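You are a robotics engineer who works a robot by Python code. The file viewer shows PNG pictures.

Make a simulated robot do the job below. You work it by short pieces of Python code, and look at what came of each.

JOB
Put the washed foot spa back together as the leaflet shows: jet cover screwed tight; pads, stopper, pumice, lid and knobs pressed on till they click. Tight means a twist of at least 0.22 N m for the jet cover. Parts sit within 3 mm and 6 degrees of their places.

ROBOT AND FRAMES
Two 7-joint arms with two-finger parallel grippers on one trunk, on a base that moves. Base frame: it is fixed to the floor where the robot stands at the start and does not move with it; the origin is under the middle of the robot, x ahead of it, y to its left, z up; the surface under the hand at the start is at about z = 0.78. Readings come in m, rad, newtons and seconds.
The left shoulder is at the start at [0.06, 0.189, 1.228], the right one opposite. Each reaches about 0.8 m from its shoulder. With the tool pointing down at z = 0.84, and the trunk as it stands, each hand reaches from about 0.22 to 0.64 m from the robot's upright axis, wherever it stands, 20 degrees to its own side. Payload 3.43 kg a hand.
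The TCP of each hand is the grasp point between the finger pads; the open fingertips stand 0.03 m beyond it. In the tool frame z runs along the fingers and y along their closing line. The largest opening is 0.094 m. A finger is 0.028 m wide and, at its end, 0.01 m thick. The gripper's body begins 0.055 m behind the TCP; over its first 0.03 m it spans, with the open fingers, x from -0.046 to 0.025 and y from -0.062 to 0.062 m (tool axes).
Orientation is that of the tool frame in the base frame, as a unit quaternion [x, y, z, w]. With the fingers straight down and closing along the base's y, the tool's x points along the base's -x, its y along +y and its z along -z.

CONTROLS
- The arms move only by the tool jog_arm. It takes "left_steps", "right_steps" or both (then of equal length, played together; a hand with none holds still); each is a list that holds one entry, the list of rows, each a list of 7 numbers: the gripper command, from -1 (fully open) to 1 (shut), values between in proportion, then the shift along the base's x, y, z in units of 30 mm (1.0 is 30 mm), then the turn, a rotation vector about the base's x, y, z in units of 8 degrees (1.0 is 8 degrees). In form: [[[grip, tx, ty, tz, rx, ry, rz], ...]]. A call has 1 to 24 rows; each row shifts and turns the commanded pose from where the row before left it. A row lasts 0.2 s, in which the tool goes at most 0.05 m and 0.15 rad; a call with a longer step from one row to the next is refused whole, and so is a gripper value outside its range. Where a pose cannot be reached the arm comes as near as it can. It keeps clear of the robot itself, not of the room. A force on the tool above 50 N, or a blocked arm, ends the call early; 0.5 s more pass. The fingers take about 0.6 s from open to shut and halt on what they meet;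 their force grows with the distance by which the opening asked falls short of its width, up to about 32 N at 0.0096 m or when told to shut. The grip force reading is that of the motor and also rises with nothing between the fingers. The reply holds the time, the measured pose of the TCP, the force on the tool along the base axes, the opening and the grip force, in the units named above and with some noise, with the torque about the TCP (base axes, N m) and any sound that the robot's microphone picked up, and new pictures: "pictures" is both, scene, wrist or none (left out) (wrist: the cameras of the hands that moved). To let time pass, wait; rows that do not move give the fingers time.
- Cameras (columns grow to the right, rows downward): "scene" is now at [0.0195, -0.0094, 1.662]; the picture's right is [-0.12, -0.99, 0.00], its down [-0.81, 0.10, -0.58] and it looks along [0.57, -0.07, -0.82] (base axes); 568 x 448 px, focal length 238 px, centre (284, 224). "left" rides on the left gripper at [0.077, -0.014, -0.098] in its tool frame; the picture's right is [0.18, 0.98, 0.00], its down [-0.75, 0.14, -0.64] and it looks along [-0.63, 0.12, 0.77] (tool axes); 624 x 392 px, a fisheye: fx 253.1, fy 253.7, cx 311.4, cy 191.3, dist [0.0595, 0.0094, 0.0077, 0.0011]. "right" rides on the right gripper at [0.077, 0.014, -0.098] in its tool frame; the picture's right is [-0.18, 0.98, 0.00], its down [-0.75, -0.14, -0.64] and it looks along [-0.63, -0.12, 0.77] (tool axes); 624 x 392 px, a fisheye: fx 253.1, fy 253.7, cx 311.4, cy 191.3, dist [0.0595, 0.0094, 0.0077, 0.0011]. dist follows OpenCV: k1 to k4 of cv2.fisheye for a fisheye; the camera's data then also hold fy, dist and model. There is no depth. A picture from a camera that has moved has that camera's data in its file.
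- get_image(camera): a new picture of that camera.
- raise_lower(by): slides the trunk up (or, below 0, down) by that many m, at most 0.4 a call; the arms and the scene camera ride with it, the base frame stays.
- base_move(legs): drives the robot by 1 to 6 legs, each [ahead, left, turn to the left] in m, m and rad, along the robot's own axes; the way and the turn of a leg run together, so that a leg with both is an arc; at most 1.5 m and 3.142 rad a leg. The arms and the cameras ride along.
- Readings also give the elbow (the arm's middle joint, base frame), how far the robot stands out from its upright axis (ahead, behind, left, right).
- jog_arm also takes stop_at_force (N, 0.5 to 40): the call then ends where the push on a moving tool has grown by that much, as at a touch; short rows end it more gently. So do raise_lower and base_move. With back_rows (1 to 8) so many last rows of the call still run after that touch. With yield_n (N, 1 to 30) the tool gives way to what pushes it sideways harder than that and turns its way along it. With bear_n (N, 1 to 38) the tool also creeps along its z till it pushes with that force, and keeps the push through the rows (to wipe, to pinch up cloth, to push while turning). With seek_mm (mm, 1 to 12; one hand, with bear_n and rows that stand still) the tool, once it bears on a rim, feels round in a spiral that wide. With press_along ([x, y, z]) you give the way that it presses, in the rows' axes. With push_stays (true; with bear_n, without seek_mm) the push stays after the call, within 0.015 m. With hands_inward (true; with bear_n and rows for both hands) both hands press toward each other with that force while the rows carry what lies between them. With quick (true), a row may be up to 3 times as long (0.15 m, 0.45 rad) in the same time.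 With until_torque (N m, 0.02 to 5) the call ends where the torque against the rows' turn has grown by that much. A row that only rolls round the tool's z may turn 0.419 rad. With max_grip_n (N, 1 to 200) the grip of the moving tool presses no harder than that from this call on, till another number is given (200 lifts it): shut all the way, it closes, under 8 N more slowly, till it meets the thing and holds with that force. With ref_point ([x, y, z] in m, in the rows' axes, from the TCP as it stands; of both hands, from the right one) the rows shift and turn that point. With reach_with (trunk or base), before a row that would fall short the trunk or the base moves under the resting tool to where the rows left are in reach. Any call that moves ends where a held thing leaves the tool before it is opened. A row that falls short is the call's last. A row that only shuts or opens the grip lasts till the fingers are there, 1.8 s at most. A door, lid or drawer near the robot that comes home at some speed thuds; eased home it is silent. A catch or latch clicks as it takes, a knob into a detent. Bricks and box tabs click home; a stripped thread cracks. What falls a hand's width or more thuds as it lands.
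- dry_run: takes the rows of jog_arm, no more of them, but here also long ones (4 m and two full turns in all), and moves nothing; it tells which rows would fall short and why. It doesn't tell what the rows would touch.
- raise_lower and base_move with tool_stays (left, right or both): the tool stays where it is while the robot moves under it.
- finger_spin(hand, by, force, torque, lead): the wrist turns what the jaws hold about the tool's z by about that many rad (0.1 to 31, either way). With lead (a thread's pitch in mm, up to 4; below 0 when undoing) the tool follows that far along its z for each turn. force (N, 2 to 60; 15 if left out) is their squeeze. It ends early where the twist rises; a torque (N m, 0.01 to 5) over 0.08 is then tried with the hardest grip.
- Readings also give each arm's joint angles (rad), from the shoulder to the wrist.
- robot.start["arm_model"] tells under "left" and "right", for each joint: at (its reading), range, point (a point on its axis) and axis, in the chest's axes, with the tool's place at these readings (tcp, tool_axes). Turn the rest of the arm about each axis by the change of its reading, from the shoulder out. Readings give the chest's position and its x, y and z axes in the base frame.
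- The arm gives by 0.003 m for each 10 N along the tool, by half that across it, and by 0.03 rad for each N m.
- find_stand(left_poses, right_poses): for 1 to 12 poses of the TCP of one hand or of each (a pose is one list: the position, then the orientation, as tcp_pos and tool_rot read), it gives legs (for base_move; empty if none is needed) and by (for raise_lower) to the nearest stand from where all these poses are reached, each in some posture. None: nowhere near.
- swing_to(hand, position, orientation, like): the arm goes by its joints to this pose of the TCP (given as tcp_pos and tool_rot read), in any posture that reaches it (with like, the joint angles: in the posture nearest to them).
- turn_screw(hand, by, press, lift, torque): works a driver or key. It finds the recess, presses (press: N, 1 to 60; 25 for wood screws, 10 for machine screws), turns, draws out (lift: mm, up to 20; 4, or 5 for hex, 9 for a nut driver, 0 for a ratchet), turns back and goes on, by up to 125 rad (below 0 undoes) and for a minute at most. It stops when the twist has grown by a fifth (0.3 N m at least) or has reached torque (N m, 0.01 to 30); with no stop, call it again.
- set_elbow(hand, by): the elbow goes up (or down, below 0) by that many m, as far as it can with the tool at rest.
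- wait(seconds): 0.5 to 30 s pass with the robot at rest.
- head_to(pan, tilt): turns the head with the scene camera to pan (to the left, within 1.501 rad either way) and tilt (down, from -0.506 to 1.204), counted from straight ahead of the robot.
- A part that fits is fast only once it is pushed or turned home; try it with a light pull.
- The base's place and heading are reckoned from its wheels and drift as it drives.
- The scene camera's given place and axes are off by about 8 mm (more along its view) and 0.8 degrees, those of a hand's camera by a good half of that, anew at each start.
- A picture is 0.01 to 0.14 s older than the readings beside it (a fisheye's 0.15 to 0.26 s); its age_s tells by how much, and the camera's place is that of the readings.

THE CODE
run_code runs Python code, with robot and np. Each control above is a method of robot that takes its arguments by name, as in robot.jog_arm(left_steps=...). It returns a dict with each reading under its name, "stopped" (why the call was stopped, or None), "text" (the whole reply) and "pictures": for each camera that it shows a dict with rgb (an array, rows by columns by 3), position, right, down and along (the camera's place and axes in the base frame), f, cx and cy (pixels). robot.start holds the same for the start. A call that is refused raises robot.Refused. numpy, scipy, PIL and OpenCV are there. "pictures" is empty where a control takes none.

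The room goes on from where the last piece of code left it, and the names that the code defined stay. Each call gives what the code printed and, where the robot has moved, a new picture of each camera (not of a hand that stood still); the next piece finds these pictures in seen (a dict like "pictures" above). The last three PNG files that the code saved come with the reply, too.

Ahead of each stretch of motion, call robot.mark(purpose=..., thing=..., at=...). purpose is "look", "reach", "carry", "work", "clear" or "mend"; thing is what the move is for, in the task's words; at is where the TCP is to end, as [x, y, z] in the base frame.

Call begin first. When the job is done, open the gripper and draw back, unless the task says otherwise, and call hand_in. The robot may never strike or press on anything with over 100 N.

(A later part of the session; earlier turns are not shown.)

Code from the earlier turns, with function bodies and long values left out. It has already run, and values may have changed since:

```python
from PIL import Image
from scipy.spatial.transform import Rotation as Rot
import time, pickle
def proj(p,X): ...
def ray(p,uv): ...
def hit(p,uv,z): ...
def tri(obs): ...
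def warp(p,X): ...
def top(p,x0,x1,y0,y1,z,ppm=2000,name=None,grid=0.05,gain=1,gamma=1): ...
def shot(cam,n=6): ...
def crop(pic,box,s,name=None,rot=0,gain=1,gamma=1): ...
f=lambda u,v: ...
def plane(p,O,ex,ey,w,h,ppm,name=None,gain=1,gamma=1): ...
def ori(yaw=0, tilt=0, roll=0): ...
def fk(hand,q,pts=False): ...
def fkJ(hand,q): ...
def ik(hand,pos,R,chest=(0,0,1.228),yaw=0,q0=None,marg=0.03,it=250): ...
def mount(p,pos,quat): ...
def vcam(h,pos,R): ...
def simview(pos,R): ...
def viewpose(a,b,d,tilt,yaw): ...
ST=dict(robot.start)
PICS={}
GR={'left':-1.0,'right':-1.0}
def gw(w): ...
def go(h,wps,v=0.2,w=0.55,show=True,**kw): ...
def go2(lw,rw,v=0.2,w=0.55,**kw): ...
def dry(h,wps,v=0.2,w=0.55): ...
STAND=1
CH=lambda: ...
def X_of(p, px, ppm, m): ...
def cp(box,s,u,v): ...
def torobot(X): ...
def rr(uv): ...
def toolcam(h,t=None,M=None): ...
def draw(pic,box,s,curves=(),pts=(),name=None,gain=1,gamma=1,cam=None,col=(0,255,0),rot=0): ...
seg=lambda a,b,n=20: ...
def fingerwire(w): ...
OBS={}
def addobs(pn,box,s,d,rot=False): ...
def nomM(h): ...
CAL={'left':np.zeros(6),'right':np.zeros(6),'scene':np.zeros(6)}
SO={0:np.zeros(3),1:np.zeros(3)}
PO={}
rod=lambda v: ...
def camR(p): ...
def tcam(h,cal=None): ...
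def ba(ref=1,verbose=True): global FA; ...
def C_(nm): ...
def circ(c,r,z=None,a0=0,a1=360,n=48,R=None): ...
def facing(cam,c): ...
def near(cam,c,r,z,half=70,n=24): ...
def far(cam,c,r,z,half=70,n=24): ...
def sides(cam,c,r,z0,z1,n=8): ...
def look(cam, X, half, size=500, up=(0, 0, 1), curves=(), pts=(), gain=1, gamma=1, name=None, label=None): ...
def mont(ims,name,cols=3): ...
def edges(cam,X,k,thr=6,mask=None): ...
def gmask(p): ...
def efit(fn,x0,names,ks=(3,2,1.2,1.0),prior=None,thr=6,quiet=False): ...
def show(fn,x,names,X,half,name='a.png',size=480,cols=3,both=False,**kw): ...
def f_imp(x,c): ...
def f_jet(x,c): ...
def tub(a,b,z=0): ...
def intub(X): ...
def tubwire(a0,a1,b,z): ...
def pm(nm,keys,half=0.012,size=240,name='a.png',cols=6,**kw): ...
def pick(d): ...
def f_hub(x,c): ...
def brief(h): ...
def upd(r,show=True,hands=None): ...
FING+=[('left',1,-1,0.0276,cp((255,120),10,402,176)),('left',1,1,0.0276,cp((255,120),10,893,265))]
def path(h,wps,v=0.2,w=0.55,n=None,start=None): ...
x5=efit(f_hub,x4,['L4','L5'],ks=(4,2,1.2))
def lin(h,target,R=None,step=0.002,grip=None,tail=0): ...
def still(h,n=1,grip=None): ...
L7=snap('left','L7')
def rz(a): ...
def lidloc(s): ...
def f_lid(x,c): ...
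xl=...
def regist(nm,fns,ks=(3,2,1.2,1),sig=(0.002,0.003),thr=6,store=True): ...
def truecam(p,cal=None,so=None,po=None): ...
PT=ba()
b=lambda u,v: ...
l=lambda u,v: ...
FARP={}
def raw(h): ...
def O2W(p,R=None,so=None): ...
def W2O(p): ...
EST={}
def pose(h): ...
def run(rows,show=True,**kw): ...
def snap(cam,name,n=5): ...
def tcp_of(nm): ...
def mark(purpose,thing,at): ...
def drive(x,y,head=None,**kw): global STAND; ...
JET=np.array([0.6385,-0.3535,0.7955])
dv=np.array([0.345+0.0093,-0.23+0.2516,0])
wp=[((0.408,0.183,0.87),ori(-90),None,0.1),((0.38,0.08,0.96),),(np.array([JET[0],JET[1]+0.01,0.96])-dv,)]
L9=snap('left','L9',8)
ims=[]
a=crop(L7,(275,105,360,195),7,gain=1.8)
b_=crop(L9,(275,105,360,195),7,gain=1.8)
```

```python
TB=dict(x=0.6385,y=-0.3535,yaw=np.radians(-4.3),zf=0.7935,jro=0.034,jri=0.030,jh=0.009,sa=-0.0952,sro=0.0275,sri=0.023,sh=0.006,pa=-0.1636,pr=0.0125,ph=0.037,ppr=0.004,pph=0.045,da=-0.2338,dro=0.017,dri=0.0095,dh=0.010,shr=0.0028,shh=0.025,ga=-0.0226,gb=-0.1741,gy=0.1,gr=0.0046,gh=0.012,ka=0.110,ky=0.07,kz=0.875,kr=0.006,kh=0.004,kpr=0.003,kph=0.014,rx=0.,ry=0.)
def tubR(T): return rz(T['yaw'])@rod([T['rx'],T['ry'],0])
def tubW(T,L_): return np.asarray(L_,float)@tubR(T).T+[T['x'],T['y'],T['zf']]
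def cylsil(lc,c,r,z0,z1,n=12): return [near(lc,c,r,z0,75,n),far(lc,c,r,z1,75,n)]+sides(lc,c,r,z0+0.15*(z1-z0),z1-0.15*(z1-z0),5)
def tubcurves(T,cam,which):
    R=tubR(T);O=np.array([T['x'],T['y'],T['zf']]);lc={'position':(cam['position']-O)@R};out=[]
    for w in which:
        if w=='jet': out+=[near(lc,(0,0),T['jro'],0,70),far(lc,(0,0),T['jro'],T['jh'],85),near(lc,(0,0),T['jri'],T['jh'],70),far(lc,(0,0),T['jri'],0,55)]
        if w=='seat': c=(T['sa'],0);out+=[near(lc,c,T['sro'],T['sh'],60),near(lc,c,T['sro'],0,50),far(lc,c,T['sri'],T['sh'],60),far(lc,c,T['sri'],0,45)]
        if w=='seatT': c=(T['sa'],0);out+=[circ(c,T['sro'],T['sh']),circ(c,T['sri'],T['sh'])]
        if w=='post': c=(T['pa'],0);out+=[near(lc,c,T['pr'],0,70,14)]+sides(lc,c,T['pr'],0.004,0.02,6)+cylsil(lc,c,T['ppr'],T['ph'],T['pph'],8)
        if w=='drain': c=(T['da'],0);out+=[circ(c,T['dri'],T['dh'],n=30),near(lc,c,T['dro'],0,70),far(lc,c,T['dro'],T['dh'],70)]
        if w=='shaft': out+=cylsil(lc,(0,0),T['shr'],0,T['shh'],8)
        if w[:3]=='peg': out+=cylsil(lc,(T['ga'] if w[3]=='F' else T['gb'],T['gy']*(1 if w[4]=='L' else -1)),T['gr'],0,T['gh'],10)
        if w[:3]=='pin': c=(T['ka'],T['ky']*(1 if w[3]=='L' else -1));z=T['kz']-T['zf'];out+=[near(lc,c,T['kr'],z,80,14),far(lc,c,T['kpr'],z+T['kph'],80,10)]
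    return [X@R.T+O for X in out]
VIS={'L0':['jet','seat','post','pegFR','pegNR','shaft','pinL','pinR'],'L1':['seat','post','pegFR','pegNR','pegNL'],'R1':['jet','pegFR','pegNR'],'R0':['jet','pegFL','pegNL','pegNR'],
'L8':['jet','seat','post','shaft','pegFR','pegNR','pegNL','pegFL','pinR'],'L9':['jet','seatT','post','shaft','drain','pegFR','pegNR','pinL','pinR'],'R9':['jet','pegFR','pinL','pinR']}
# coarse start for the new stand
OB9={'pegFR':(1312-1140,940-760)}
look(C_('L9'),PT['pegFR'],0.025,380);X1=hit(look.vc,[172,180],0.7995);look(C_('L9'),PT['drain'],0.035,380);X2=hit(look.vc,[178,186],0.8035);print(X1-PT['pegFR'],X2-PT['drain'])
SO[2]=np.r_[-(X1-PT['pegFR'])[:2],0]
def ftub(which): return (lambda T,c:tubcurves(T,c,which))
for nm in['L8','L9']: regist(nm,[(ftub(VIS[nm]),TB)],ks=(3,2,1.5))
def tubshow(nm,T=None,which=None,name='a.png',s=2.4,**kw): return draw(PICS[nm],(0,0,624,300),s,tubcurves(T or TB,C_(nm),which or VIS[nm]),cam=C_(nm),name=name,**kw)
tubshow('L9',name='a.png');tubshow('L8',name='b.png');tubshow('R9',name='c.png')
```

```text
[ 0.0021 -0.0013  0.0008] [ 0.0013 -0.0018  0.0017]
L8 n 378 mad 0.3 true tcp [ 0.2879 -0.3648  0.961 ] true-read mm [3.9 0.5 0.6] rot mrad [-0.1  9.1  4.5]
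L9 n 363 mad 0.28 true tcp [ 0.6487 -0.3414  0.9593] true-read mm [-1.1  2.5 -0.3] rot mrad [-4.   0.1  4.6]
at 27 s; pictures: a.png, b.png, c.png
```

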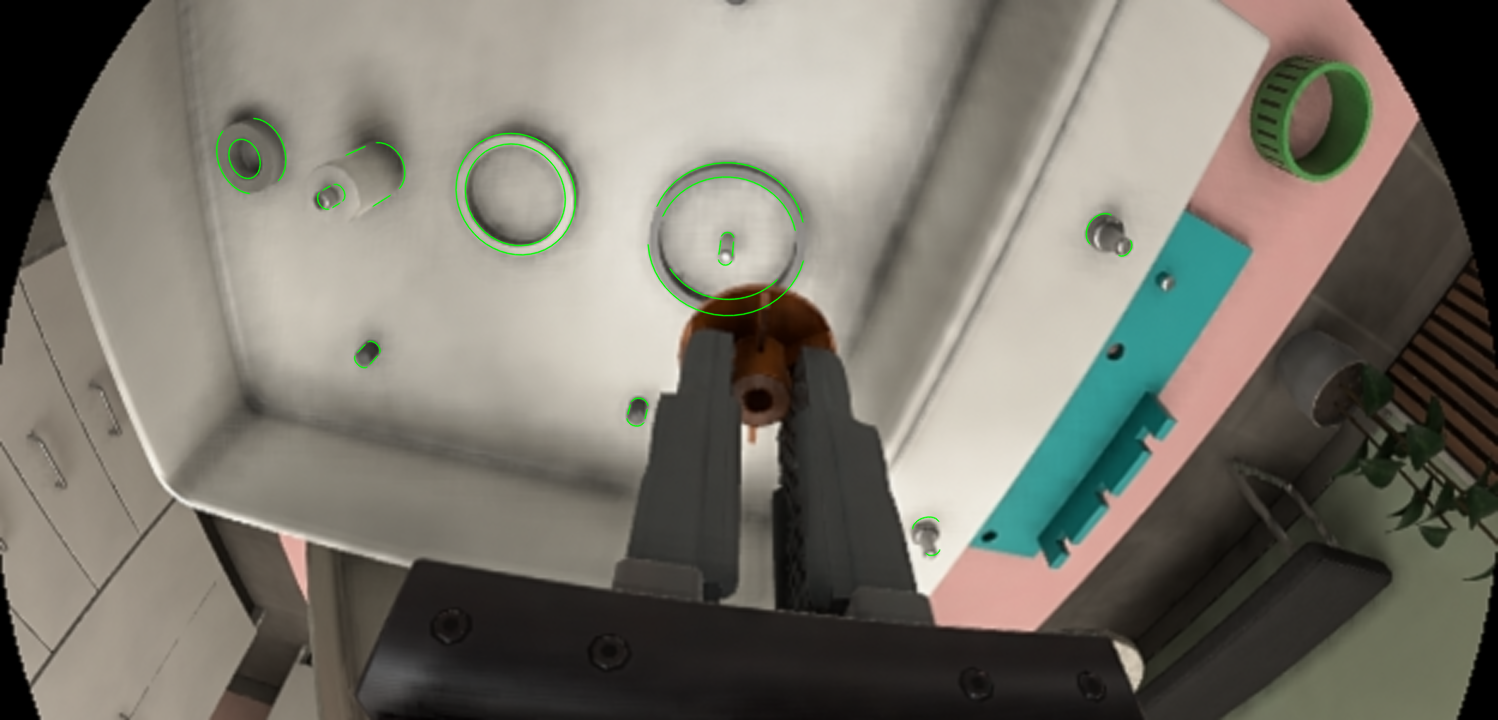

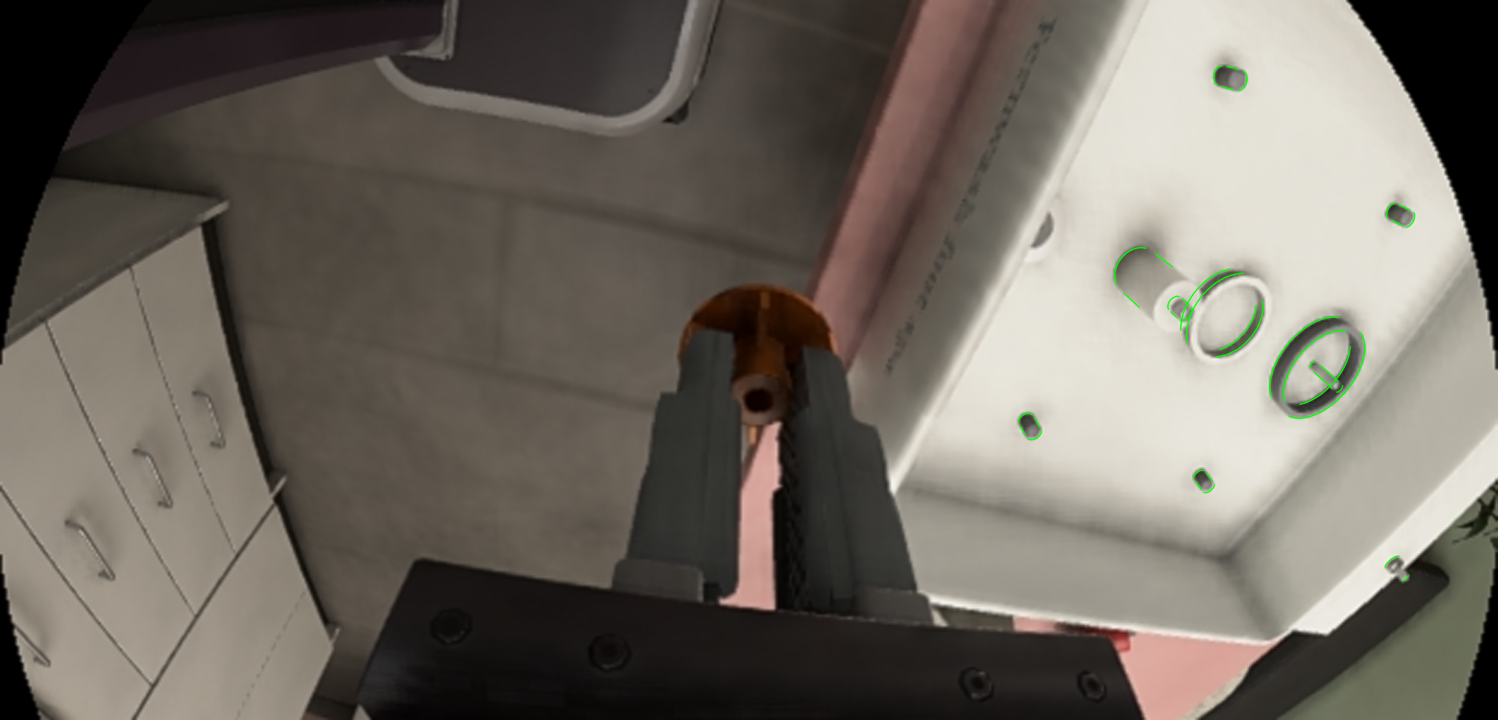

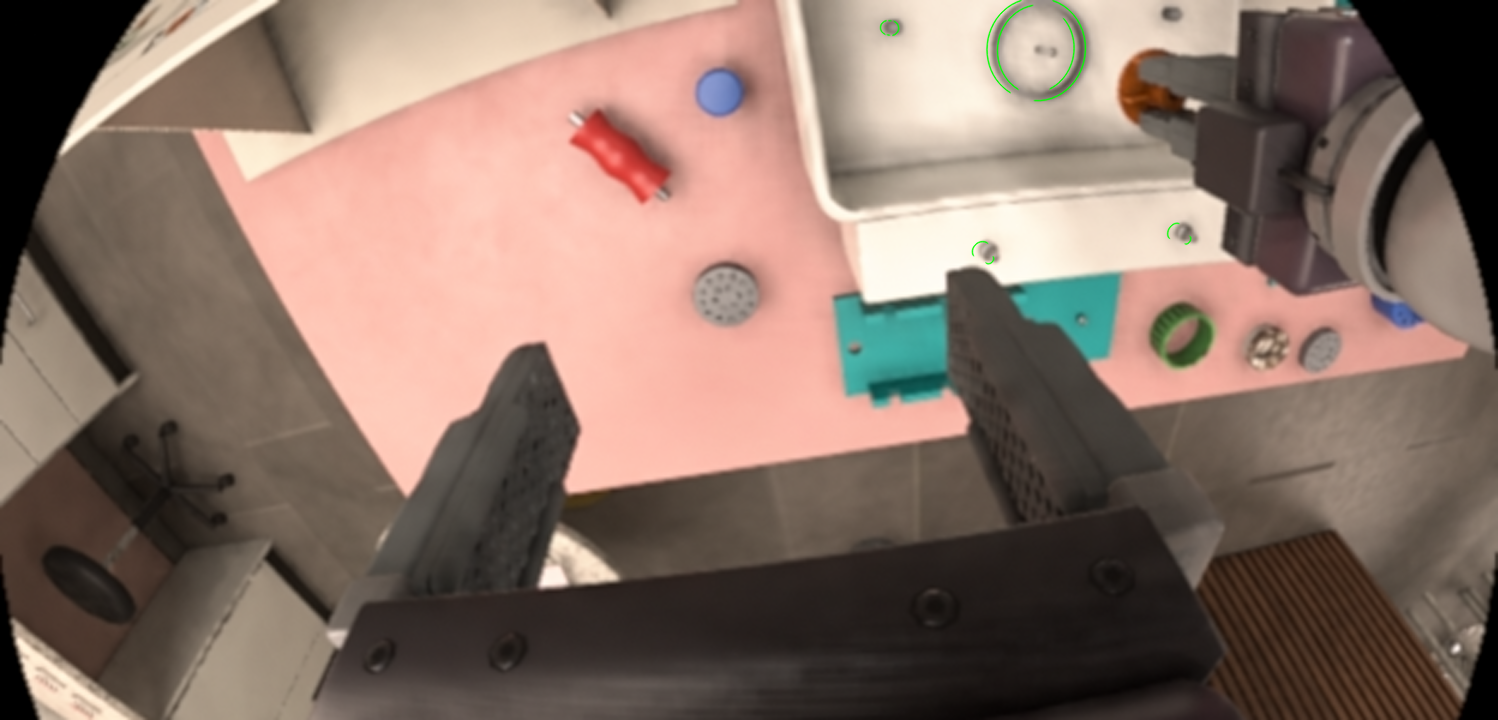

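```python
from scipy.sparse import lil_matrix
TBsig=dict(x=.01,y=.01,yaw=.02,zf=.01,rx=1e-4,ry=1e-4);TB0=dict(TB)
INT={'left':np.zeros(3),'right':np.zeros(3),'scene':np.zeros(3)}
def wint(q,i):
    q['f']=q['f']*(1+i[0]);q['cx']=q['cx']+i[1]*250;q['cy']=q['cy']+i[2]*250
    if 'fy' in q: q['fy']=q['fy']*(1+i[0])
    return q
def jba(ks=(1.5,1.0),intr=1e-5,ref=1,pics=None,verbose=True,psig=(0.0008,0.002)):
    global FA
    names=sorted({k for _,k in OBS});pn=sorted({p for p,_ in OBS}|set(VIS)) if pics is None else pics;stands=[s for s in sorted({PICS[p]['stand'] for p in pn}) if s!=ref];tk=list(TB)
    x=np.r_[CAL['left'],CAL['right'],CAL['scene'],FA,np.zeros(9),[TB[k] for k in tk],np.ravel([SO[s] for s in stands]),np.ravel([PO.get(p,np.zeros(6)) for p in pn]),np.ravel([PT[k] for k in names])]
    i_t=28;i_s=i_t+len(tk);i_p=i_s+3*len(stands);i_x=i_p+6*len(pn)
    by={p:([names.index(k) for (pp,k) in OBS if pp==p],np.array([uv for (pp,k),uv in OBS.items() if pp==p])) for p in pn}
    ci={'left':0,'right':1,'scene':2};mks={p:gmask(PICS[p]) for p in VIS}
    def cam(x,j):
        q=PICS[pn[j]];c=ci[q['cam']];so=np.zeros(3) if q['stand']==ref else x[i_s+3*stands.index(q['stand']):][:3]
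        return wint(truecam(q,x[6*c:6*c+6],so,x[i_p+6*j:i_p+6*j+6]),x[19+3*c:22+3*c])
    for k in ks:
        T=dict(zip(tk,x[i_t:i_s]));M={}
        for j,p in enumerate(pn):
            if p in VIS:
                c=cam(x,j);es=[edges(c,X,k,5,mks[p]) for X in tubcurves(T,c,VIS[p])];M[p]=[np.concatenate([e_[i] for e_ in es]) for i in range(3)]
        def blocks(x):
            T=dict(zip(tk,x[i_t:i_s]));X=x[i_x:].reshape(-1,3);out=[]
            for j,p in enumerate(pn):
                c=cam(x,j);r=[np.zeros(0),np.zeros(0)]
                if len(by[p][0]): r[0]=(proj(c,X[by[p][0]])-by[p][1]).ravel()/0.35
                if p in M: uv,nn,ok=M[p];r[1]=((proj(c,np.concatenate(tubcurves(T,c,VIS[p])))-uv)*nn).sum(1)[ok]/0.55
                out.append(r)
            pr=[(proj(wint(tcam(h,x[6*ci[h]:6*ci[h]+6]),x[19+3*ci[h]:22+3*ci[h]]),[sx*x[18],sy*w/2,0.03])-uv)/0.5 for h,sx,sy,w,uv in FING]
            pr2=np.r_[x[:18]/np.r_[[.003]*3,[.006]*3,[.003]*3,[.006]*3,[.006]*3,[.012]*3],(x[18]-0.013)/0.002,x[19:28]/intr,[(T[k]-TB0[k])/TBsig.get(k,0.003) for k in tk],x[i_s:i_p]/0.03,x[i_p:i_x]/np.tile(np.r_[[psig[0]]*3,[psig[1]]*3],len(pn))]
            return out,np.concatenate(pr),pr2
        def res(x): o,a,b=blocks(x);return np.concatenate([v for r in o for v in r]+[a,b])
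        o,a,b=blocks(x);Sp=lil_matrix((len(res(x)),len(x)),dtype=int);i=0
        for j,p in enumerate(pn):
            q=PICS[p];c=ci[q['cam']];cols=list(range(6*c,6*c+6))+list(range(19+3*c,22+3*c))+list(range(i_p+6*j,i_p+6*j+6))+([] if q['stand']==ref else list(i_s+3*stands.index(q['stand'])+np.arange(3)))
            for m,ix in enumerate(by[p][0]):
                for rr_ in(0,1): Sp[i+2*m+rr_,cols+list(i_x+3*ix+np.arange(3))]=1
            i+=len(o[j][0]);Sp[i:i+len(o[j][1]),cols+list(range(i_t,i_s))]=1;i+=len(o[j][1])
        Sp[i:i+len(a),:28]=1;i+=len(a)
        for m in range(len(b)): Sp[i+m,m]=1
        from scipy.optimize._numdiff import approx_derivative,group_columns
        Sp=Sp.tocsr();grp=group_columns(Sp)
        for it in range(4):
            r=res(x);J=approx_derivative(res,x,method='2-point',abs_step=1e-6,sparsity=(Sp,grp),f0=r).toarray()
            w=1/(1+(r/1.0)**2);w[-len(b):]=1
            x=x-np.linalg.solve(J.T@(J*w[:,None])+1e-3*np.eye(len(x)),J.T@(w*r))
    o,a,b=blocks(x)
    for h,c in ci.items(): CAL[h]=x[6*c:6*c+6].copy()
    FA=x[18];TB.update(zip(tk,x[i_t:i_s]));SO.update({s:x[i_s+3*j:i_s+3*j+3].copy() for j,s in enumerate(stands)});PO.update({p:x[i_p+6*j:i_p+6*j+6].copy() for j,p in enumerate(pn)});PT.update(zip(names,x[i_x:].reshape(-1,3)))
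    if verbose:
        for j,p in enumerate(pn): print(p,[round(float(np.median(np.abs(r))*s),2) if len(r) else None for r,s in zip(o[j],(.35,.55))],(PO[p]*1000).round(1))
        print('cost',sum(np.log1p(v**2).sum() for r in o for v in r)+(a**2).sum()+(b**2).sum(),'fing',np.abs(a*0.5).max().round(2),'intr',x[19:28])
        for h in CAL: print(h,(CAL[h][:3]*1000).round(1),np.degrees(CAL[h][3:]).round(2))
        print(SO);print({k:round(float(v),4) for k,v in TB.items()})
t=time.time();jba(ks=(2,1.5,1.0));print(time.time()-t)
sv=pickle.dumps((CAL,SO,PO,TB,PT,FA))
jba(ks=(1.0,),intr=0.01)
c_,s_,p_,t_,pt_,FA=pickle.loads(sv);CAL.update(c_);SO.update(s_);PO.update(p_);TB.update(t_);PT.update(pt_)
```

```text
L0 [0.11, 0.1] [-0.3  0.2  0.2  0.1  0.6 -0.1]
L1 [0.12, 0.1] [-0.3  0.1 -0.4  1.2  0.9  0.6]
L2 [0.12, None] [ 0.3 -0.2  0.  -1.6 -0.6 -0.9]
L3 [0.06, None] [-0.5 -0.2 -0.4  0.5  1.3  0.1]
L4 [0.06, None] [ 0.  -0.2 -0.1  0.3 -0.5  0.3]
L8 [None, 0.11] [ 0.9  0.1  0.2 -0.5  0.9  0.2]
L9 [None, 0.11] [ 0.3  0.7 -0.2  0.4 -0.1  0.9]
R0 [0.11, 0.3] [ 0.2 -0.2 -0.   0.   0.4 -0.2]
R1 [0.13, 0.19] [-0.4  0.3  0.4  1.8 -0.5 -0.2]
R9 [None, 0.16] [-0.3 -0.7 -0.1 -2.2  0.7 -0.7]
S0 [0.18, None] [ 0.1 -0.   0.1  0.  -0.5 -0.3]
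S2 [0.09, None] [-0.   0.   0.  -0.3  0.3  0.1]
cost 420.24142861834866 fing 0.94 intr [ 0. -0. -0. -0.  0.  0. -0. -0.  0.]
left [-1.6 -3.9 -0.3] [ 0.1  -0.29 -0.25]
right [0.3 2.9 7.3] [ 0.04 -0.13  0.18]
scene [-0.5 -4.6 -3.8] [0.45 0.65 0.15]
{0: array([-0.0003, -0.001 ,  0.0025]), 1: array([0., 0., 0.]), 2: array([-0.0031, -0.0009, -0.0025])}
{'x': 0.6365, 'y': -0.3554, 'yaw': -0.0822, 'zf': 0.7953, 'jro': 0.0342, 'jri': 0.0293, 'jh': 0.0061, 'sa': -0.0948, 'sro': 0.0268, 'sri': 0.0225, 'sh': 0.0073, 'pa': -0.1644, 'pr': 0.0128, 'ph': 0.0398, 'ppr': 0.004, 'pph': 0.0464, 'da': -0.2341, 'dro': 0.0171, 'dri': 0.0101, 'dh': 0.0097, 'shr': 0.003, 'shh': 0.0221, 'ga': -0.0228, 'gb': -0.1744, 'gy': 0.0998, 'gr': 0.0047, 'gh': 0.0104, 'ka': 0.108, 'ky': 0.0699, 'kz': 0.8785, 'kr': 0.0059, 'kh': 0.004, 'kpr': 0.0027, 'kph': 0.0144, 'rx': 0.0, 'ry': -0.0}
11.03641128540039
L0 [0.13, 0.1] [-0.3  0.1  0.2 -0.2  0.4 -0.3]
L1 [0.12, 0.11] [-0.4  0.1 -0.3  0.8  0.8  0.4]
L2 [0.11, None] [ 0.3 -0.1  0.1 -1.5 -0.7 -0.8]
L3 [0.06, None] [-0.4 -0.2 -0.4  0.5  1.2  0.2]
L4 [0.06, None] [ 0.1 -0.2 -0.1  0.4 -0.5  0.4]
L8 [None, 0.1] [ 0.7  0.   0.2 -0.5  0.5 -0.1]
L9 [None, 0.1] [ 0.2  0.6 -0.2  0.4  0.1  1. ]
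R0 [0.11, 0.29] [ 0.2 -0.1  0.   0.1  0.1  0.1]
R1 [0.14, 0.18] [-0.3  0.4  0.4  2.  -0.6  0. ]
R9 [None, 0.18] [-0.2 -0.6 -0.2 -1.9  0.8 -0.8]
S0 [0.18, None] [ 0.1 -0.   0.1  0.1 -0.4 -0.4]
S2 [0.09, None] [-0.   0.  -0.  -0.3  0.3  0.1]
cost 413.7276823257602 fing 0.93 intr [ 0.0008 -0.0022  0.0003  0.0005  0.0053  0.001  -0.0026 -0.0008  0.0034]
left [-1.7 -3.9 -0.5] [ 0.08 -0.39 -0.25]
right [0.5 2.9 7.3] [-0.01  0.09  0.22]
scene [-0.9 -4.1 -1.1] [0.29 0.64 0.15]
{0: array([-0.0002, -0.0009,  0.0027]), 1: array([0., 0., 0.]), 2: array([-0.0026, -0.0011, -0.0032])}
{'x': 0.6369, 'y': -0.3558, 'yaw': -0.0826, 'zf': 0.7951, 'jro': 0.0342, 'jri': 0.0293, 'jh': 0.0061, 'sa': -0.0949, 'sro': 0.0269, 'sri': 0.0225, 'sh': 0.0073, 'pa': -0.1646, 'pr': 0.0128, 'ph': 0.0398, 'ppr': 0.004, 'pph': 0.0465, 'da': -0.2343, 'dro': 0.0172, 'dri': 0.0101, 'dh': 0.0096, 'shr': 0.003, 'shh': 0.022, 'ga': -0.0228, 'gb': -0.1745, 'gy': 0.0999, 'gr': 0.0047, 'gh': 0.0104, 'ka': 0.1082, 'ky': 0.0699, 'kz': 0.8782, 'kr': 0.0059, 'kh': 0.004, 'kpr': 0.0027, 'kph': 0.0143, 'rx': 0.0, 'ry': -0.0}
at 27 s; pictures: none, as the robot has not moved
```

```python
xl=efit(f_lid,xl,['L0','L1','L2','L3','L4','R0','R1'],ks=(1.5,1.2),prior=[.02]*3+[.1,.0001,.0001]+[.01]*7+[0.002])
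for nm in['L4','L5','L6','L7']: regist(nm,[(f_lid,xl)],sig=(0.001,0.002))
xh=efit(f_hub,x5,['L4','L5','L6'],ks=(2,1.2))
p7,R7=tcp_of('L7');print('hub in tool',R7.inv().apply(xh[:3]-p7))
def TC(nm):
    p=PICS[nm];q=tcam(p['cam']);q['rgb']=p['rgb'];q['name']=nm
    # same picture, in a frame with the tool's axes turned so that z is up: (x,y,z)->(-x,y,-z)
    F=np.diag([-1.,1,-1]);q['position']=F@q['position'];q['_C']=F@q['_C'];q['right'],q['down'],q['along']=q['_C'].T;return q
def f_ih(x,c): return [circ(x,x[3],x[2],n=24),near(c,x,x[4],x[2],50,12),far(c,x,x[4],x[2],40,10),near(c,x,x[6],x[5],70)]
_gm=gmask
z0=xh[2]-p7[2]
xt=efit(f_ih,[0,0,z0,0.0034,0.0077,z0-0.021,0.0205],[TC('L9')],ks=(2,1.2),prior=[.01,.01,1e-5,1e-3,1e-3,1e-3,1e-3])
show(f_ih,xt,[TC('L9')],[0,0,-0.03],0.03,'a.png',gain=1.6,size=600,both=True)
```

```text
fit [ 0.6295  0.1525  0.7803 -1.6688  0.0012  0.0098  0.0697  0.0267 -0.0796 -0.0203  0.1684  0.1486  0.0066  0.0032] n 767 of 1120 mad px 0.19
L4 n 90 mad 0.1 true tcp [0.4108 0.118  0.823 ] true-read mm [-0.5 -0.   0.4] rot mrad [-0.6 -1.6  1.1]
L5 n 134 mad 0.1 true tcp [0.4066 0.1854 0.8353] true-read mm [-1.  -0.6 -0.8] rot mrad [-0.6 -1.  -1.7]
L6 n 128 mad 0.11 true tcp [0.4084 0.184  0.8235] true-read mm [ 0.3 -0.3 -0.2] rot mrad [-1.1 -1.2 -2.3]
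L7 n 138 mad 0.19 true tcp [0.4071 0.1837 0.8211] true-read mm [-0.7  1.2 -0.5] rot mrad [-1.4 -1.1 -0.9]
fit [0.4083 0.1844 0.7969 0.0078 0.0035] n 206 of 216 mad px 0.24
hub in tool [0.0007 0.0011 0.0242]
fit [ 0.      0.0003 -0.0242  0.0035  0.0075 -0.046   0.0205] n 58 of 70 mad px 0.16
at 27 s; pictures: a.png
```

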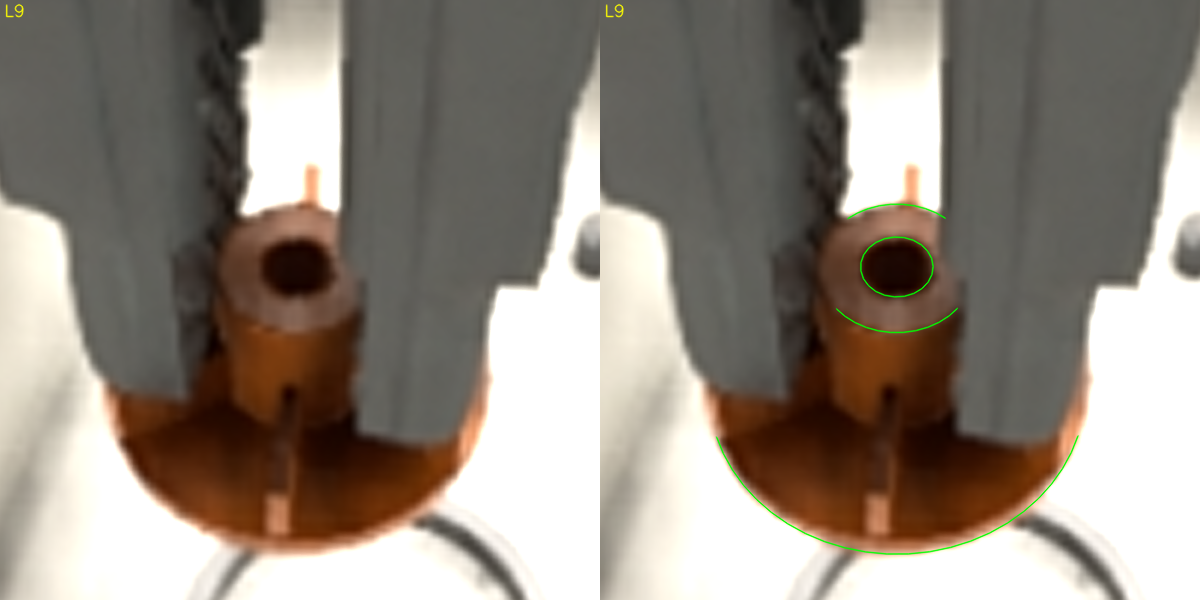

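```python
def T3(a,b,z=0): return tubW(TB,[a,b,z])
JET=T3(0,0);EST['left']=tcp_of('L9')
Rj=ori(-90);off=Rj.apply([0.0003,0.0003,0])
tgt=JET-off;tgt[2]=0.8675
r=go('left',[(tgt+[0,0,0.02],Rj),(tgt,Rj,None,0.05)],v=0.12)
def reg(nm,which,extra=(),**kw):
    kw.setdefault('sig',(0.0015,0.002));kw.setdefault('thr',4)
    regist(nm,([(ftub(which),TB)] if which else [])+list(extra),**kw);h=PICS[nm]['cam'];EST[h]=tcp_of(nm);return EST[h]
L10=snap('left','L10')
w10=['jet','seatT','post','drain','pegNR','pinL']
p,R=reg('L10',w10);print('bore - shaft mm',((p+R.apply([0.0003,0.0003,0.0455])-T3(0,0,TB['shh']))*1000).round(2))
tubshow('L10',which=w10+['shaft'],name='a.png')
```

```text
time_s: 28.8 | left_tcp_pos: [0.6385, -0.356, 0.8678] | left_tool_rot: [0.706, 0.708, -0.001, 0.0] | left_force: [-0.3, 0.5, 0.3] | left_wrist_torque: [0.0, 0.0, 0.02] | left_gripper_width: 0.0154 | left_finger_force: 9.2 | left_joint angles: [-0.897, 0.846, 0.524, 1.562, 0.016, 0.208, -0.6]
L10 n 301 mad 0.1 true tcp [ 0.635  -0.3554  0.8678] true-read mm [-3.5  0.6  0. ] rot mrad [-0.   0.9 -1.6]
bore - shaft mm [-1.4   0.31  4.94]
at 29 s; pictures: scene, left, a.png
```

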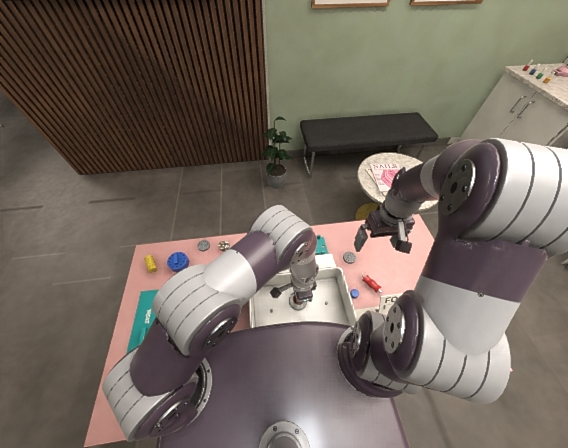

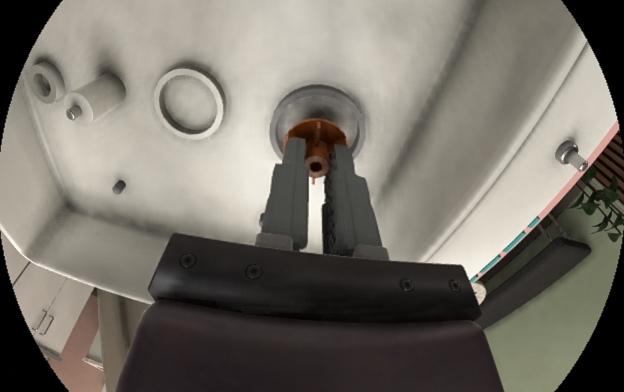

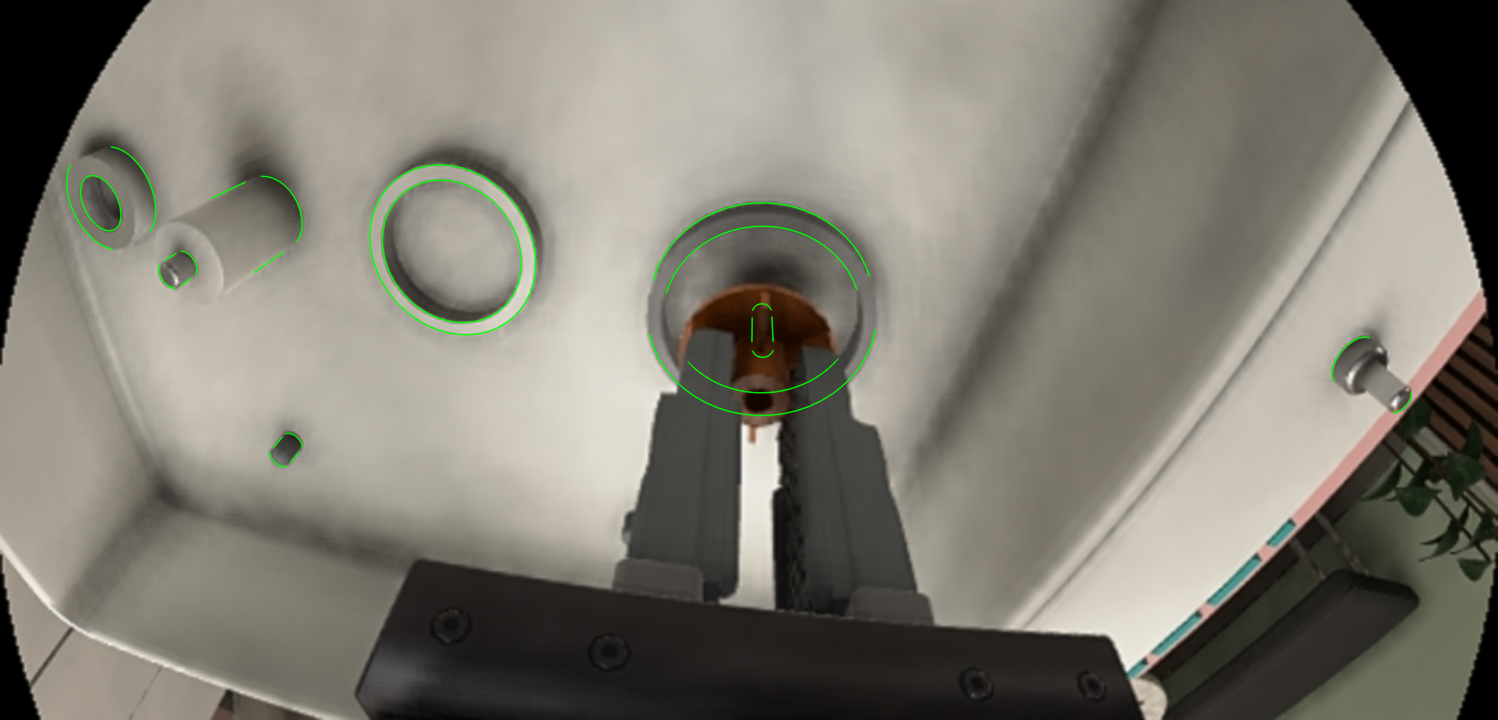

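```python
def lin2(h,pts,steps,R=None,grip=None,tail=0):
    p=pose(h)[0];g=GR[h] if grip is None else grip;rows=[]
    for i,(q,s) in enumerate(zip(pts,steps)):
        d=np.array(q,float)-p;n=max(1,int(np.ceil(np.linalg.norm(d)/s-1e-9)))
        rv=np.degrees((R*pose(h)[1].inv()).as_rotvec())/8/n if (R is not None and i==0) else np.zeros(3)
        rows+=[[g,*(d/n/0.03).tolist(),*rv.tolist()] for _ in range(n)];p=np.array(q,float)
    return rows+[[g,0,0,0,0,0,0] for _ in range(tail)]
Z=lambda p,z:np.array([p[0],p[1],z])
tgt=JET-R.apply([0.0003,0.0003,0.0455])
r=run({'left':lin2('left',[Z(tgt,0.8655),Z(tgt,0.858),Z(tgt,0.8425)],[0.0015,0.0015,0.003],tail=2)},stop_at_force=3)
L11=snap('left','L11');p,R=reg('L11',w10[1:]);print('bore - floor mm',((p+R.apply([0.0003,0.0003,0.0455])-T3(0,0,0))*1000).round(2))
show(None,None,['L11'],T3(0,0,0.01),0.05,'a.png',gain=1.5,size=700)
```

```text
time_s: 32.4 | left_tcp_pos: [0.6401, -0.3548, 0.8437] | left_tool_rot: [0.706, 0.709, 0.001, 0.001] | left_force: [1.1, 0.9, -0.3] | left_mean force: [-1.75, 1.64, 0.57] | left_wrist_torque: [-0.02, -0.01, -0.02] | left_gripper_width: 0.0154 | left_finger_force: 9.3 | left_joint angles: [-0.895, 0.922, 0.529, 1.503, -0.016, 0.183, -0.572] | stopped in row 15 (left hand): the force on the tool changed by as much as was asked; the commanded pose now lies on the row's line, as far along as the tool got
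STOPPED stopped in row 15 (left hand): the force on the tool changed by as much as was asked; the commanded pose now lies on the row's line, as far along as the tool got
L11 n 200 mad 0.19 true tcp [ 0.6364 -0.3555  0.8432] true-read mm [-3.7 -0.7 -0.5] rot mrad [-0.7 -1.3 -3.9]
bore - floor mm [0.37 0.24 2.31]
at 32 s; pictures: scene, left, a.png
```

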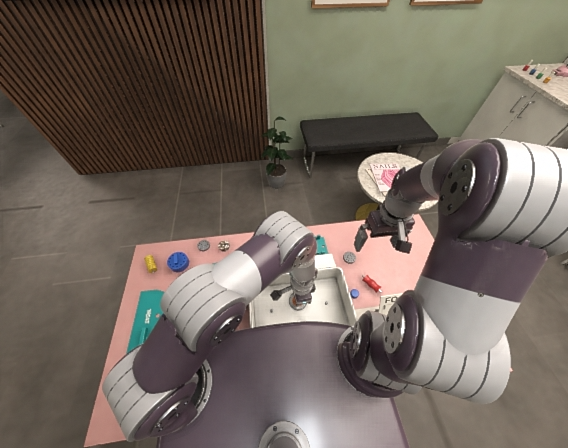

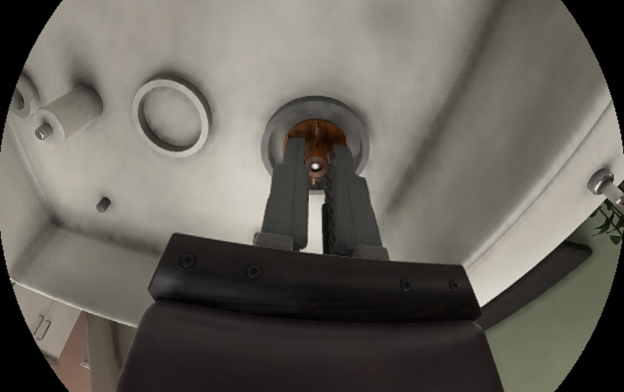

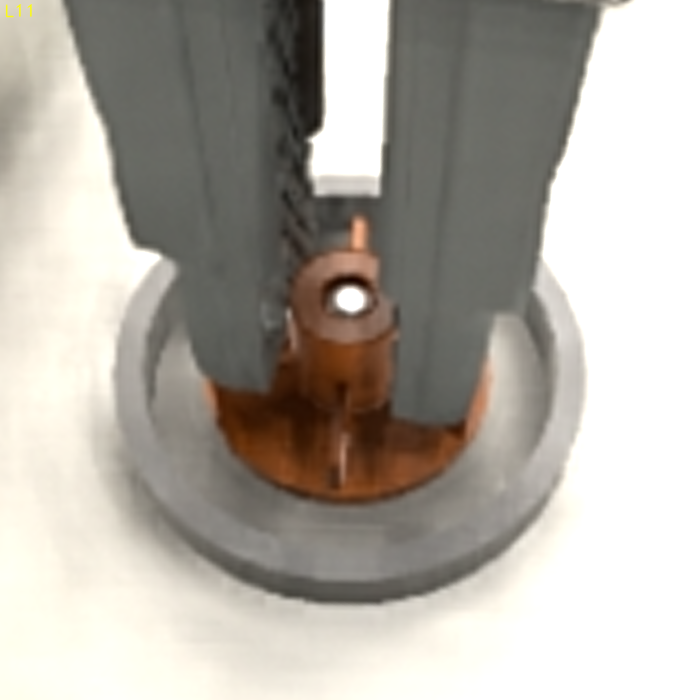

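```python
def f_tube(x,c): # x,y,z0,z1,ro,ri
    return [far(c,x,x[4],x[3],85),far(c,x,x[5],x[3],70),near(c,x,x[5],x[3],70),near(c,x,x[4],x[2],70)]
xr=efit(f_tube,[0.902,-0.217,0.779,0.801,0.0285,0.0258],['L9','R9'],ks=(3,2,1.2))
show(f_tube,xr,['L9','R9'],Z(xr,0.79),0.04,'b.png')
p,R=pose('left')
run({'left':lin2('left',[p+[-0.0002,-0.0001,-0.0015]],[0.001])+still('left',3,gw(0.034))},show=True)
mark('reach','green ring',Z(xr,0.82))
r=go('left',[(Z(p,0.87),None,None,0.1),(Z(p+[0.02,0.01,0],0.945),None,gw(0.078)),(Z(xr[:3]-[0.03,0.015,0],0.945),),(Z(xr,0.875),ori(-90),None,0.12)],v=0.2)
L12=snap('left','L12')
xr2=efit(f_tube,xr,['L12'],ks=(4,2,1.2),prior=[.01,.01,1e-5,1e-3,1e-3,1e-3])
show(f_tube,xr2,['L12'],Z(xr,0.79),0.045,'a.png',both=True)
```

```text
fit [ 0.8994 -0.217   0.7722  0.8014  0.0257  0.0256] n 155 of 192 mad px 0.2
time_s: 33.8 | left_tcp_pos: [0.6415, -0.3544, 0.8411] | left_tool_rot: [0.706, 0.709, 0.002, -0.002] | left_force: [-0.4, 0.0, -0.6] | left_mean force: [0.13, -0.22, -0.11] | left_wrist_torque: [-0.01, 0.02, 0.02] | left_gripper_width: 0.0342 | left_finger_force: 0.1 | left_joint angles: [-0.894, 0.93, 0.527, 1.496, -0.009, 0.188, -0.581]
time_s: 37.2 | left_tcp_pos: [0.9041, -0.2156, 0.8767] | left_tool_rot: [0.706, 0.709, 0.002, -0.001] | left_force: [1.7, -0.3, 0.5] | left_wrist_torque: [0.03, -0.01, -0.03] | left_gripper_width: 0.0779 | left_finger_force: 0.2 | left_joint angles: [-0.264, 1.176, 0.257, 1.056, 0.0, 0.653, -1.218]
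fit [ 0.8997 -0.2132  0.7722  0.8082  0.0245  0.0245] n 91 of 96 mad px 0.1
at 37 s; pictures: scene, left, b.png, a.png
```

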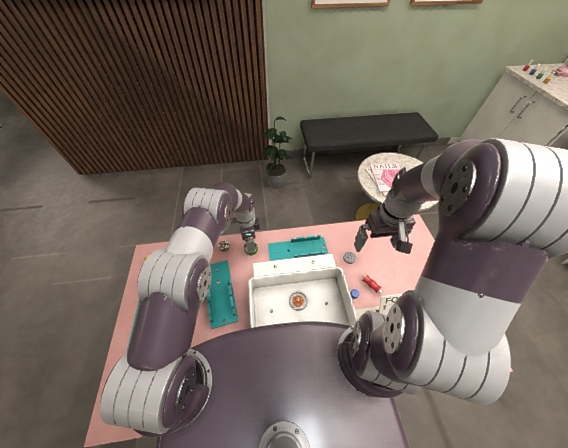

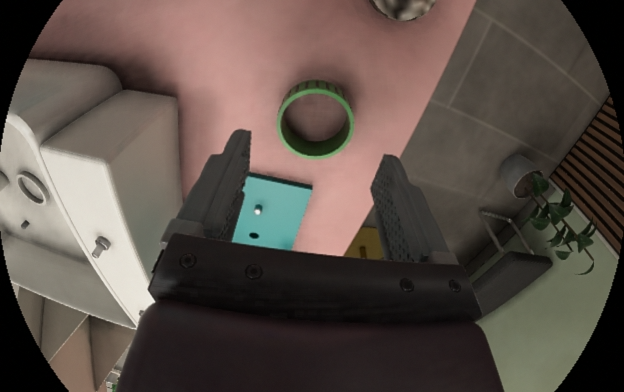

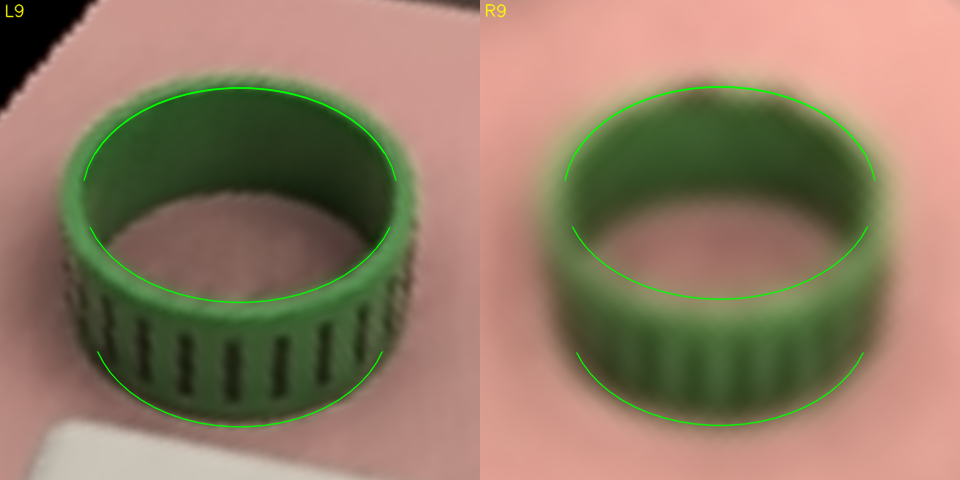

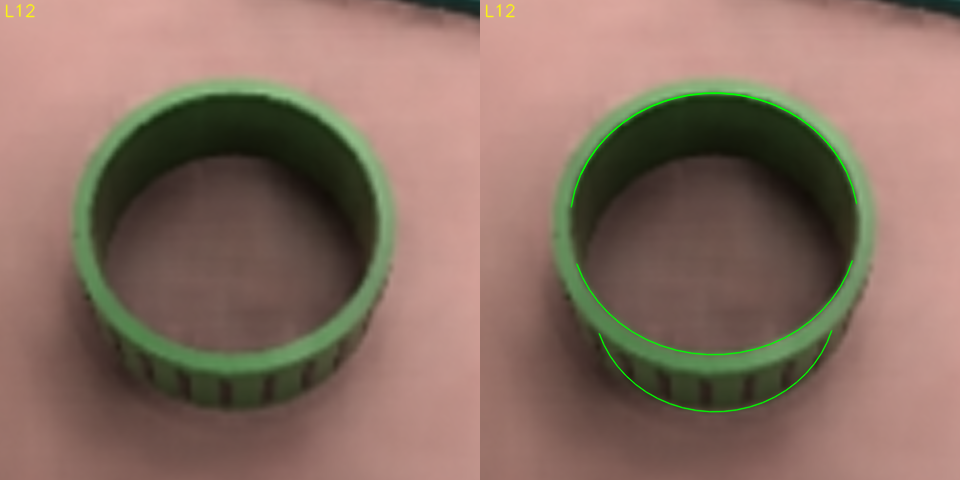

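```python
def f_tube(x,c): # x,y,z0,z1,ro,ri
    return [circ(x,x[5],x[3]),far(c,x,x[5],x[2],45),near(c,x,x[4],x[3],60),near(c,x,x[4],x[2],45)]
xr=efit(f_tube,[0.8995,-0.217,0.779,0.8014,0.0287,0.0256],['L9','L12'],ks=(2,1.5,1.0))
xr2=efit(f_tube,xr,['L12'],ks=(2,1.2),prior=[.01,.01,1e-3,1e-5,1e-3,1e-3])
show(f_tube,xr,['L9','L12'],Z(xr,0.79),0.045,'a.png');print(pose('left')[0])
```

```text
fit [ 0.9004 -0.2168  0.7756  0.8005  0.0289  0.0257] n 222 of 240 mad px 0.1
fit [ 0.9005 -0.2168  0.7757  0.8005  0.0289  0.0257] n 113 of 120 mad px 0.11
[ 0.9004 -0.2178  0.8765]
at 37 s; pictures: a.png
```

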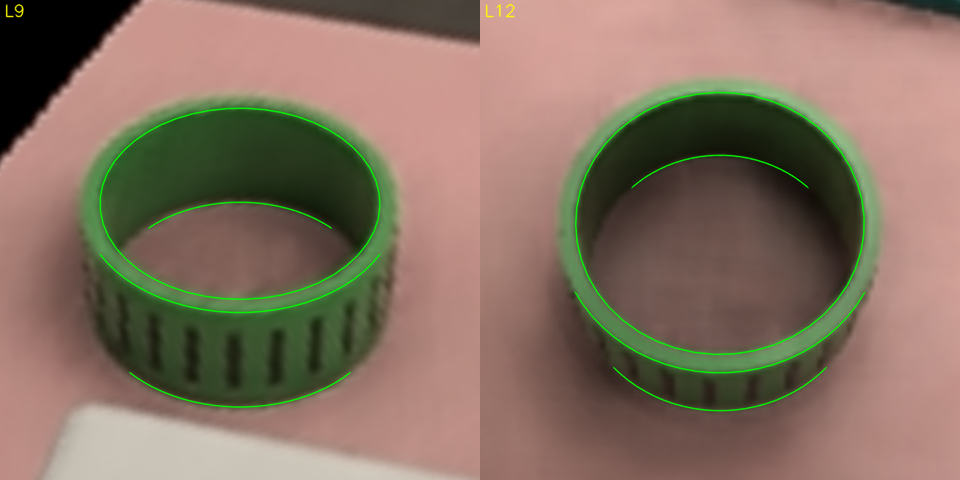

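```python
def close(h,n=2,force=12,g=1.0): return run({h:still(h,1+n,g)},max_grip_n=force)
r=go('left',[(Z(xr,0.8175),ori(-90))],v=0.08)
r=close('left',1,12)
L13=snap('left','L13');p13,R13=pose('left')
def f_tubeh(x,c): return [near(c,x,x[5],x[3],50),far(c,x,x[5],x[3],35),near(c,x,x[4],x[3],45),near(c,x,x[4],x[2],45)]
xt=efit(f_tubeh,[0,0,xr[2]-p13[2],xr[3]-p13[2],xr[4],xr[5]],[TC('L13')],ks=(3,2,1.2),prior=[.01,.01,3e-3,3e-3,1e-5,1e-5])
show(f_tubeh,xt,[TC('L13')],[0,0,-0.03],0.045,'a.png',gain=1.3,size=600,both=True);print(p13)
```

```text
time_s: 38.8 | left_tcp_pos: [0.9033, -0.2149, 0.8148] | left_tool_rot: [0.706, 0.709, -0.001, 0.004] | left_force: [-0.1, 0.4, -0.2] | left_wrist_torque: [0.03, -0.03, -0.03] | left_gripper_width: 0.0779 | left_finger_force: 0.0 | left_joint angles: [-0.26, 1.36, 0.241, 0.922, 0.01, 0.611, -1.232]
time_s: 41.1 | left_tcp_pos: [0.9032, -0.2152, 0.8152] | left_tool_rot: [0.706, 0.708, -0.002, 0.002] | left_force: [-1.4, -0.1, 0.5] | left_mean force: [0.03, -0.14, 0.51] | left_wrist_torque: [-0.01, -0.05, -0.01] | left_gripper_width: 0.0571 | left_finger_force: 9.5 | left_joint angles: [-0.26, 1.363, 0.237, 0.916, 0.009, 0.623, -1.229]
fit [ 0.0006  0.0005 -0.0406 -0.0153  0.0289  0.0257] n 95 of 96 mad px 0.19
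[ 0.8998 -0.2171  0.8162]
at 41 s; pictures: scene, left, a.png
```

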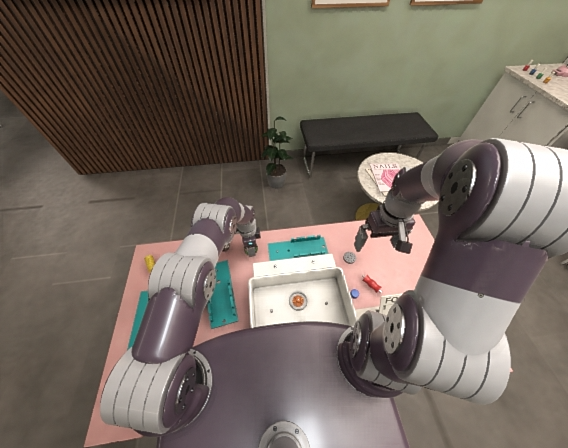

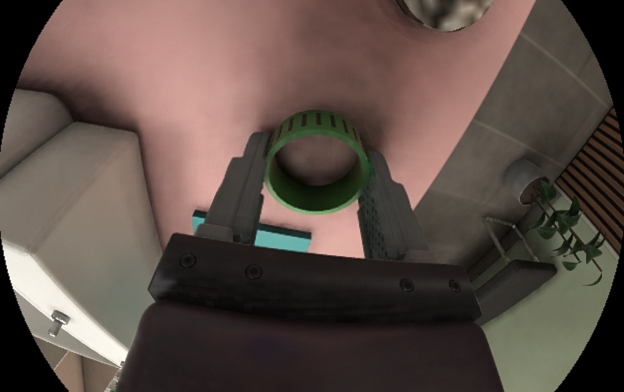

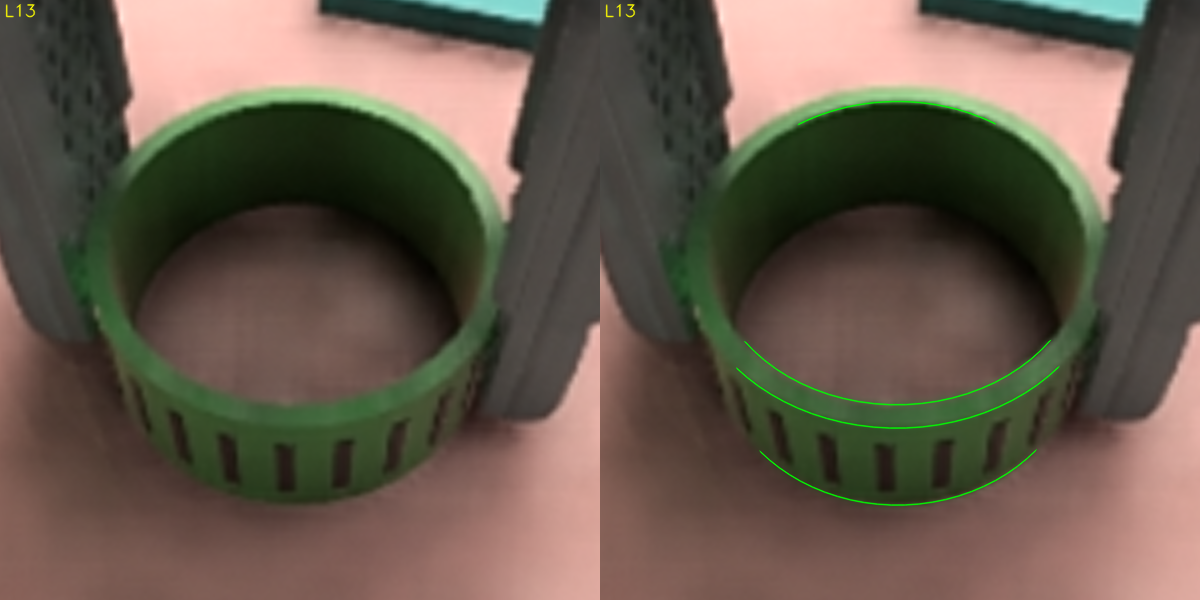

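```python
hoff=np.array([-xt[0],xt[1],-xt[2]]);Rj=ori(-90)
tgt=JET-Rj.apply(hoff);mark('carry','green ring',tgt)
r=go('left',[(Z(p13,0.92),),(Z(p13+[-0.04,-0.02,0],0.965),),(Z(tgt+[0.015,0.008,0],0.96),),(Z(tgt,0.90),Rj,None,0.14),(Z(tgt,0.8475),Rj,None,0.08)],v=0.2)
L14=snap('left','L14');w14=['seatT','post','pegNR','pinL','drain']
p,R=reg('L14',w14)
xt=efit(f_tubeh,xt,[TC('L14')],ks=(2,1.2),prior=[.01,.01,1e-3,1e-3,1e-5,1e-5]);hoff=np.array([-xt[0],xt[1],-xt[2]])
print('ring - jet mm',((p+R.apply(hoff)-JET)*1000).round(2))
c=C_('L14');mont([look(c,T3(0,0,0.01),0.05,700,gain=1.3),look(c,T3(0,0,0.01),0.05,700,gain=1.3,curves=tubcurves(TB,c,['jet','shaft']))],'a.png',2)
```

```text
time_s: 45.1 | left_tcp_pos: [0.6399, -0.3539, 0.8468] | left_tool_rot: [0.708, 0.706, 0.0, 0.001] | left_force: [-0.3, 0.4, -0.3] | left_wrist_torque: [-0.01, 0.01, -0.01] | left_gripper_width: 0.0571 | left_finger_force: 10.0 | left_joint angles: [-0.894, 0.885, 0.578, 1.484, 0.002, 0.192, -0.595]
L14 n 214 mad 0.11 true tcp [ 0.6354 -0.3542  0.8474] true-read mm [-4.5 -0.3  0.6] rot mrad [-0.8  0.3 -2.6]
fit [ 0.0006  0.0005 -0.0405 -0.0153  0.0289  0.0257] n 93 of 96 mad px 0.2
ring - jet mm [-0.6   0.53 11.65]
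at 45 s; pictures: scene, left, a.png
```

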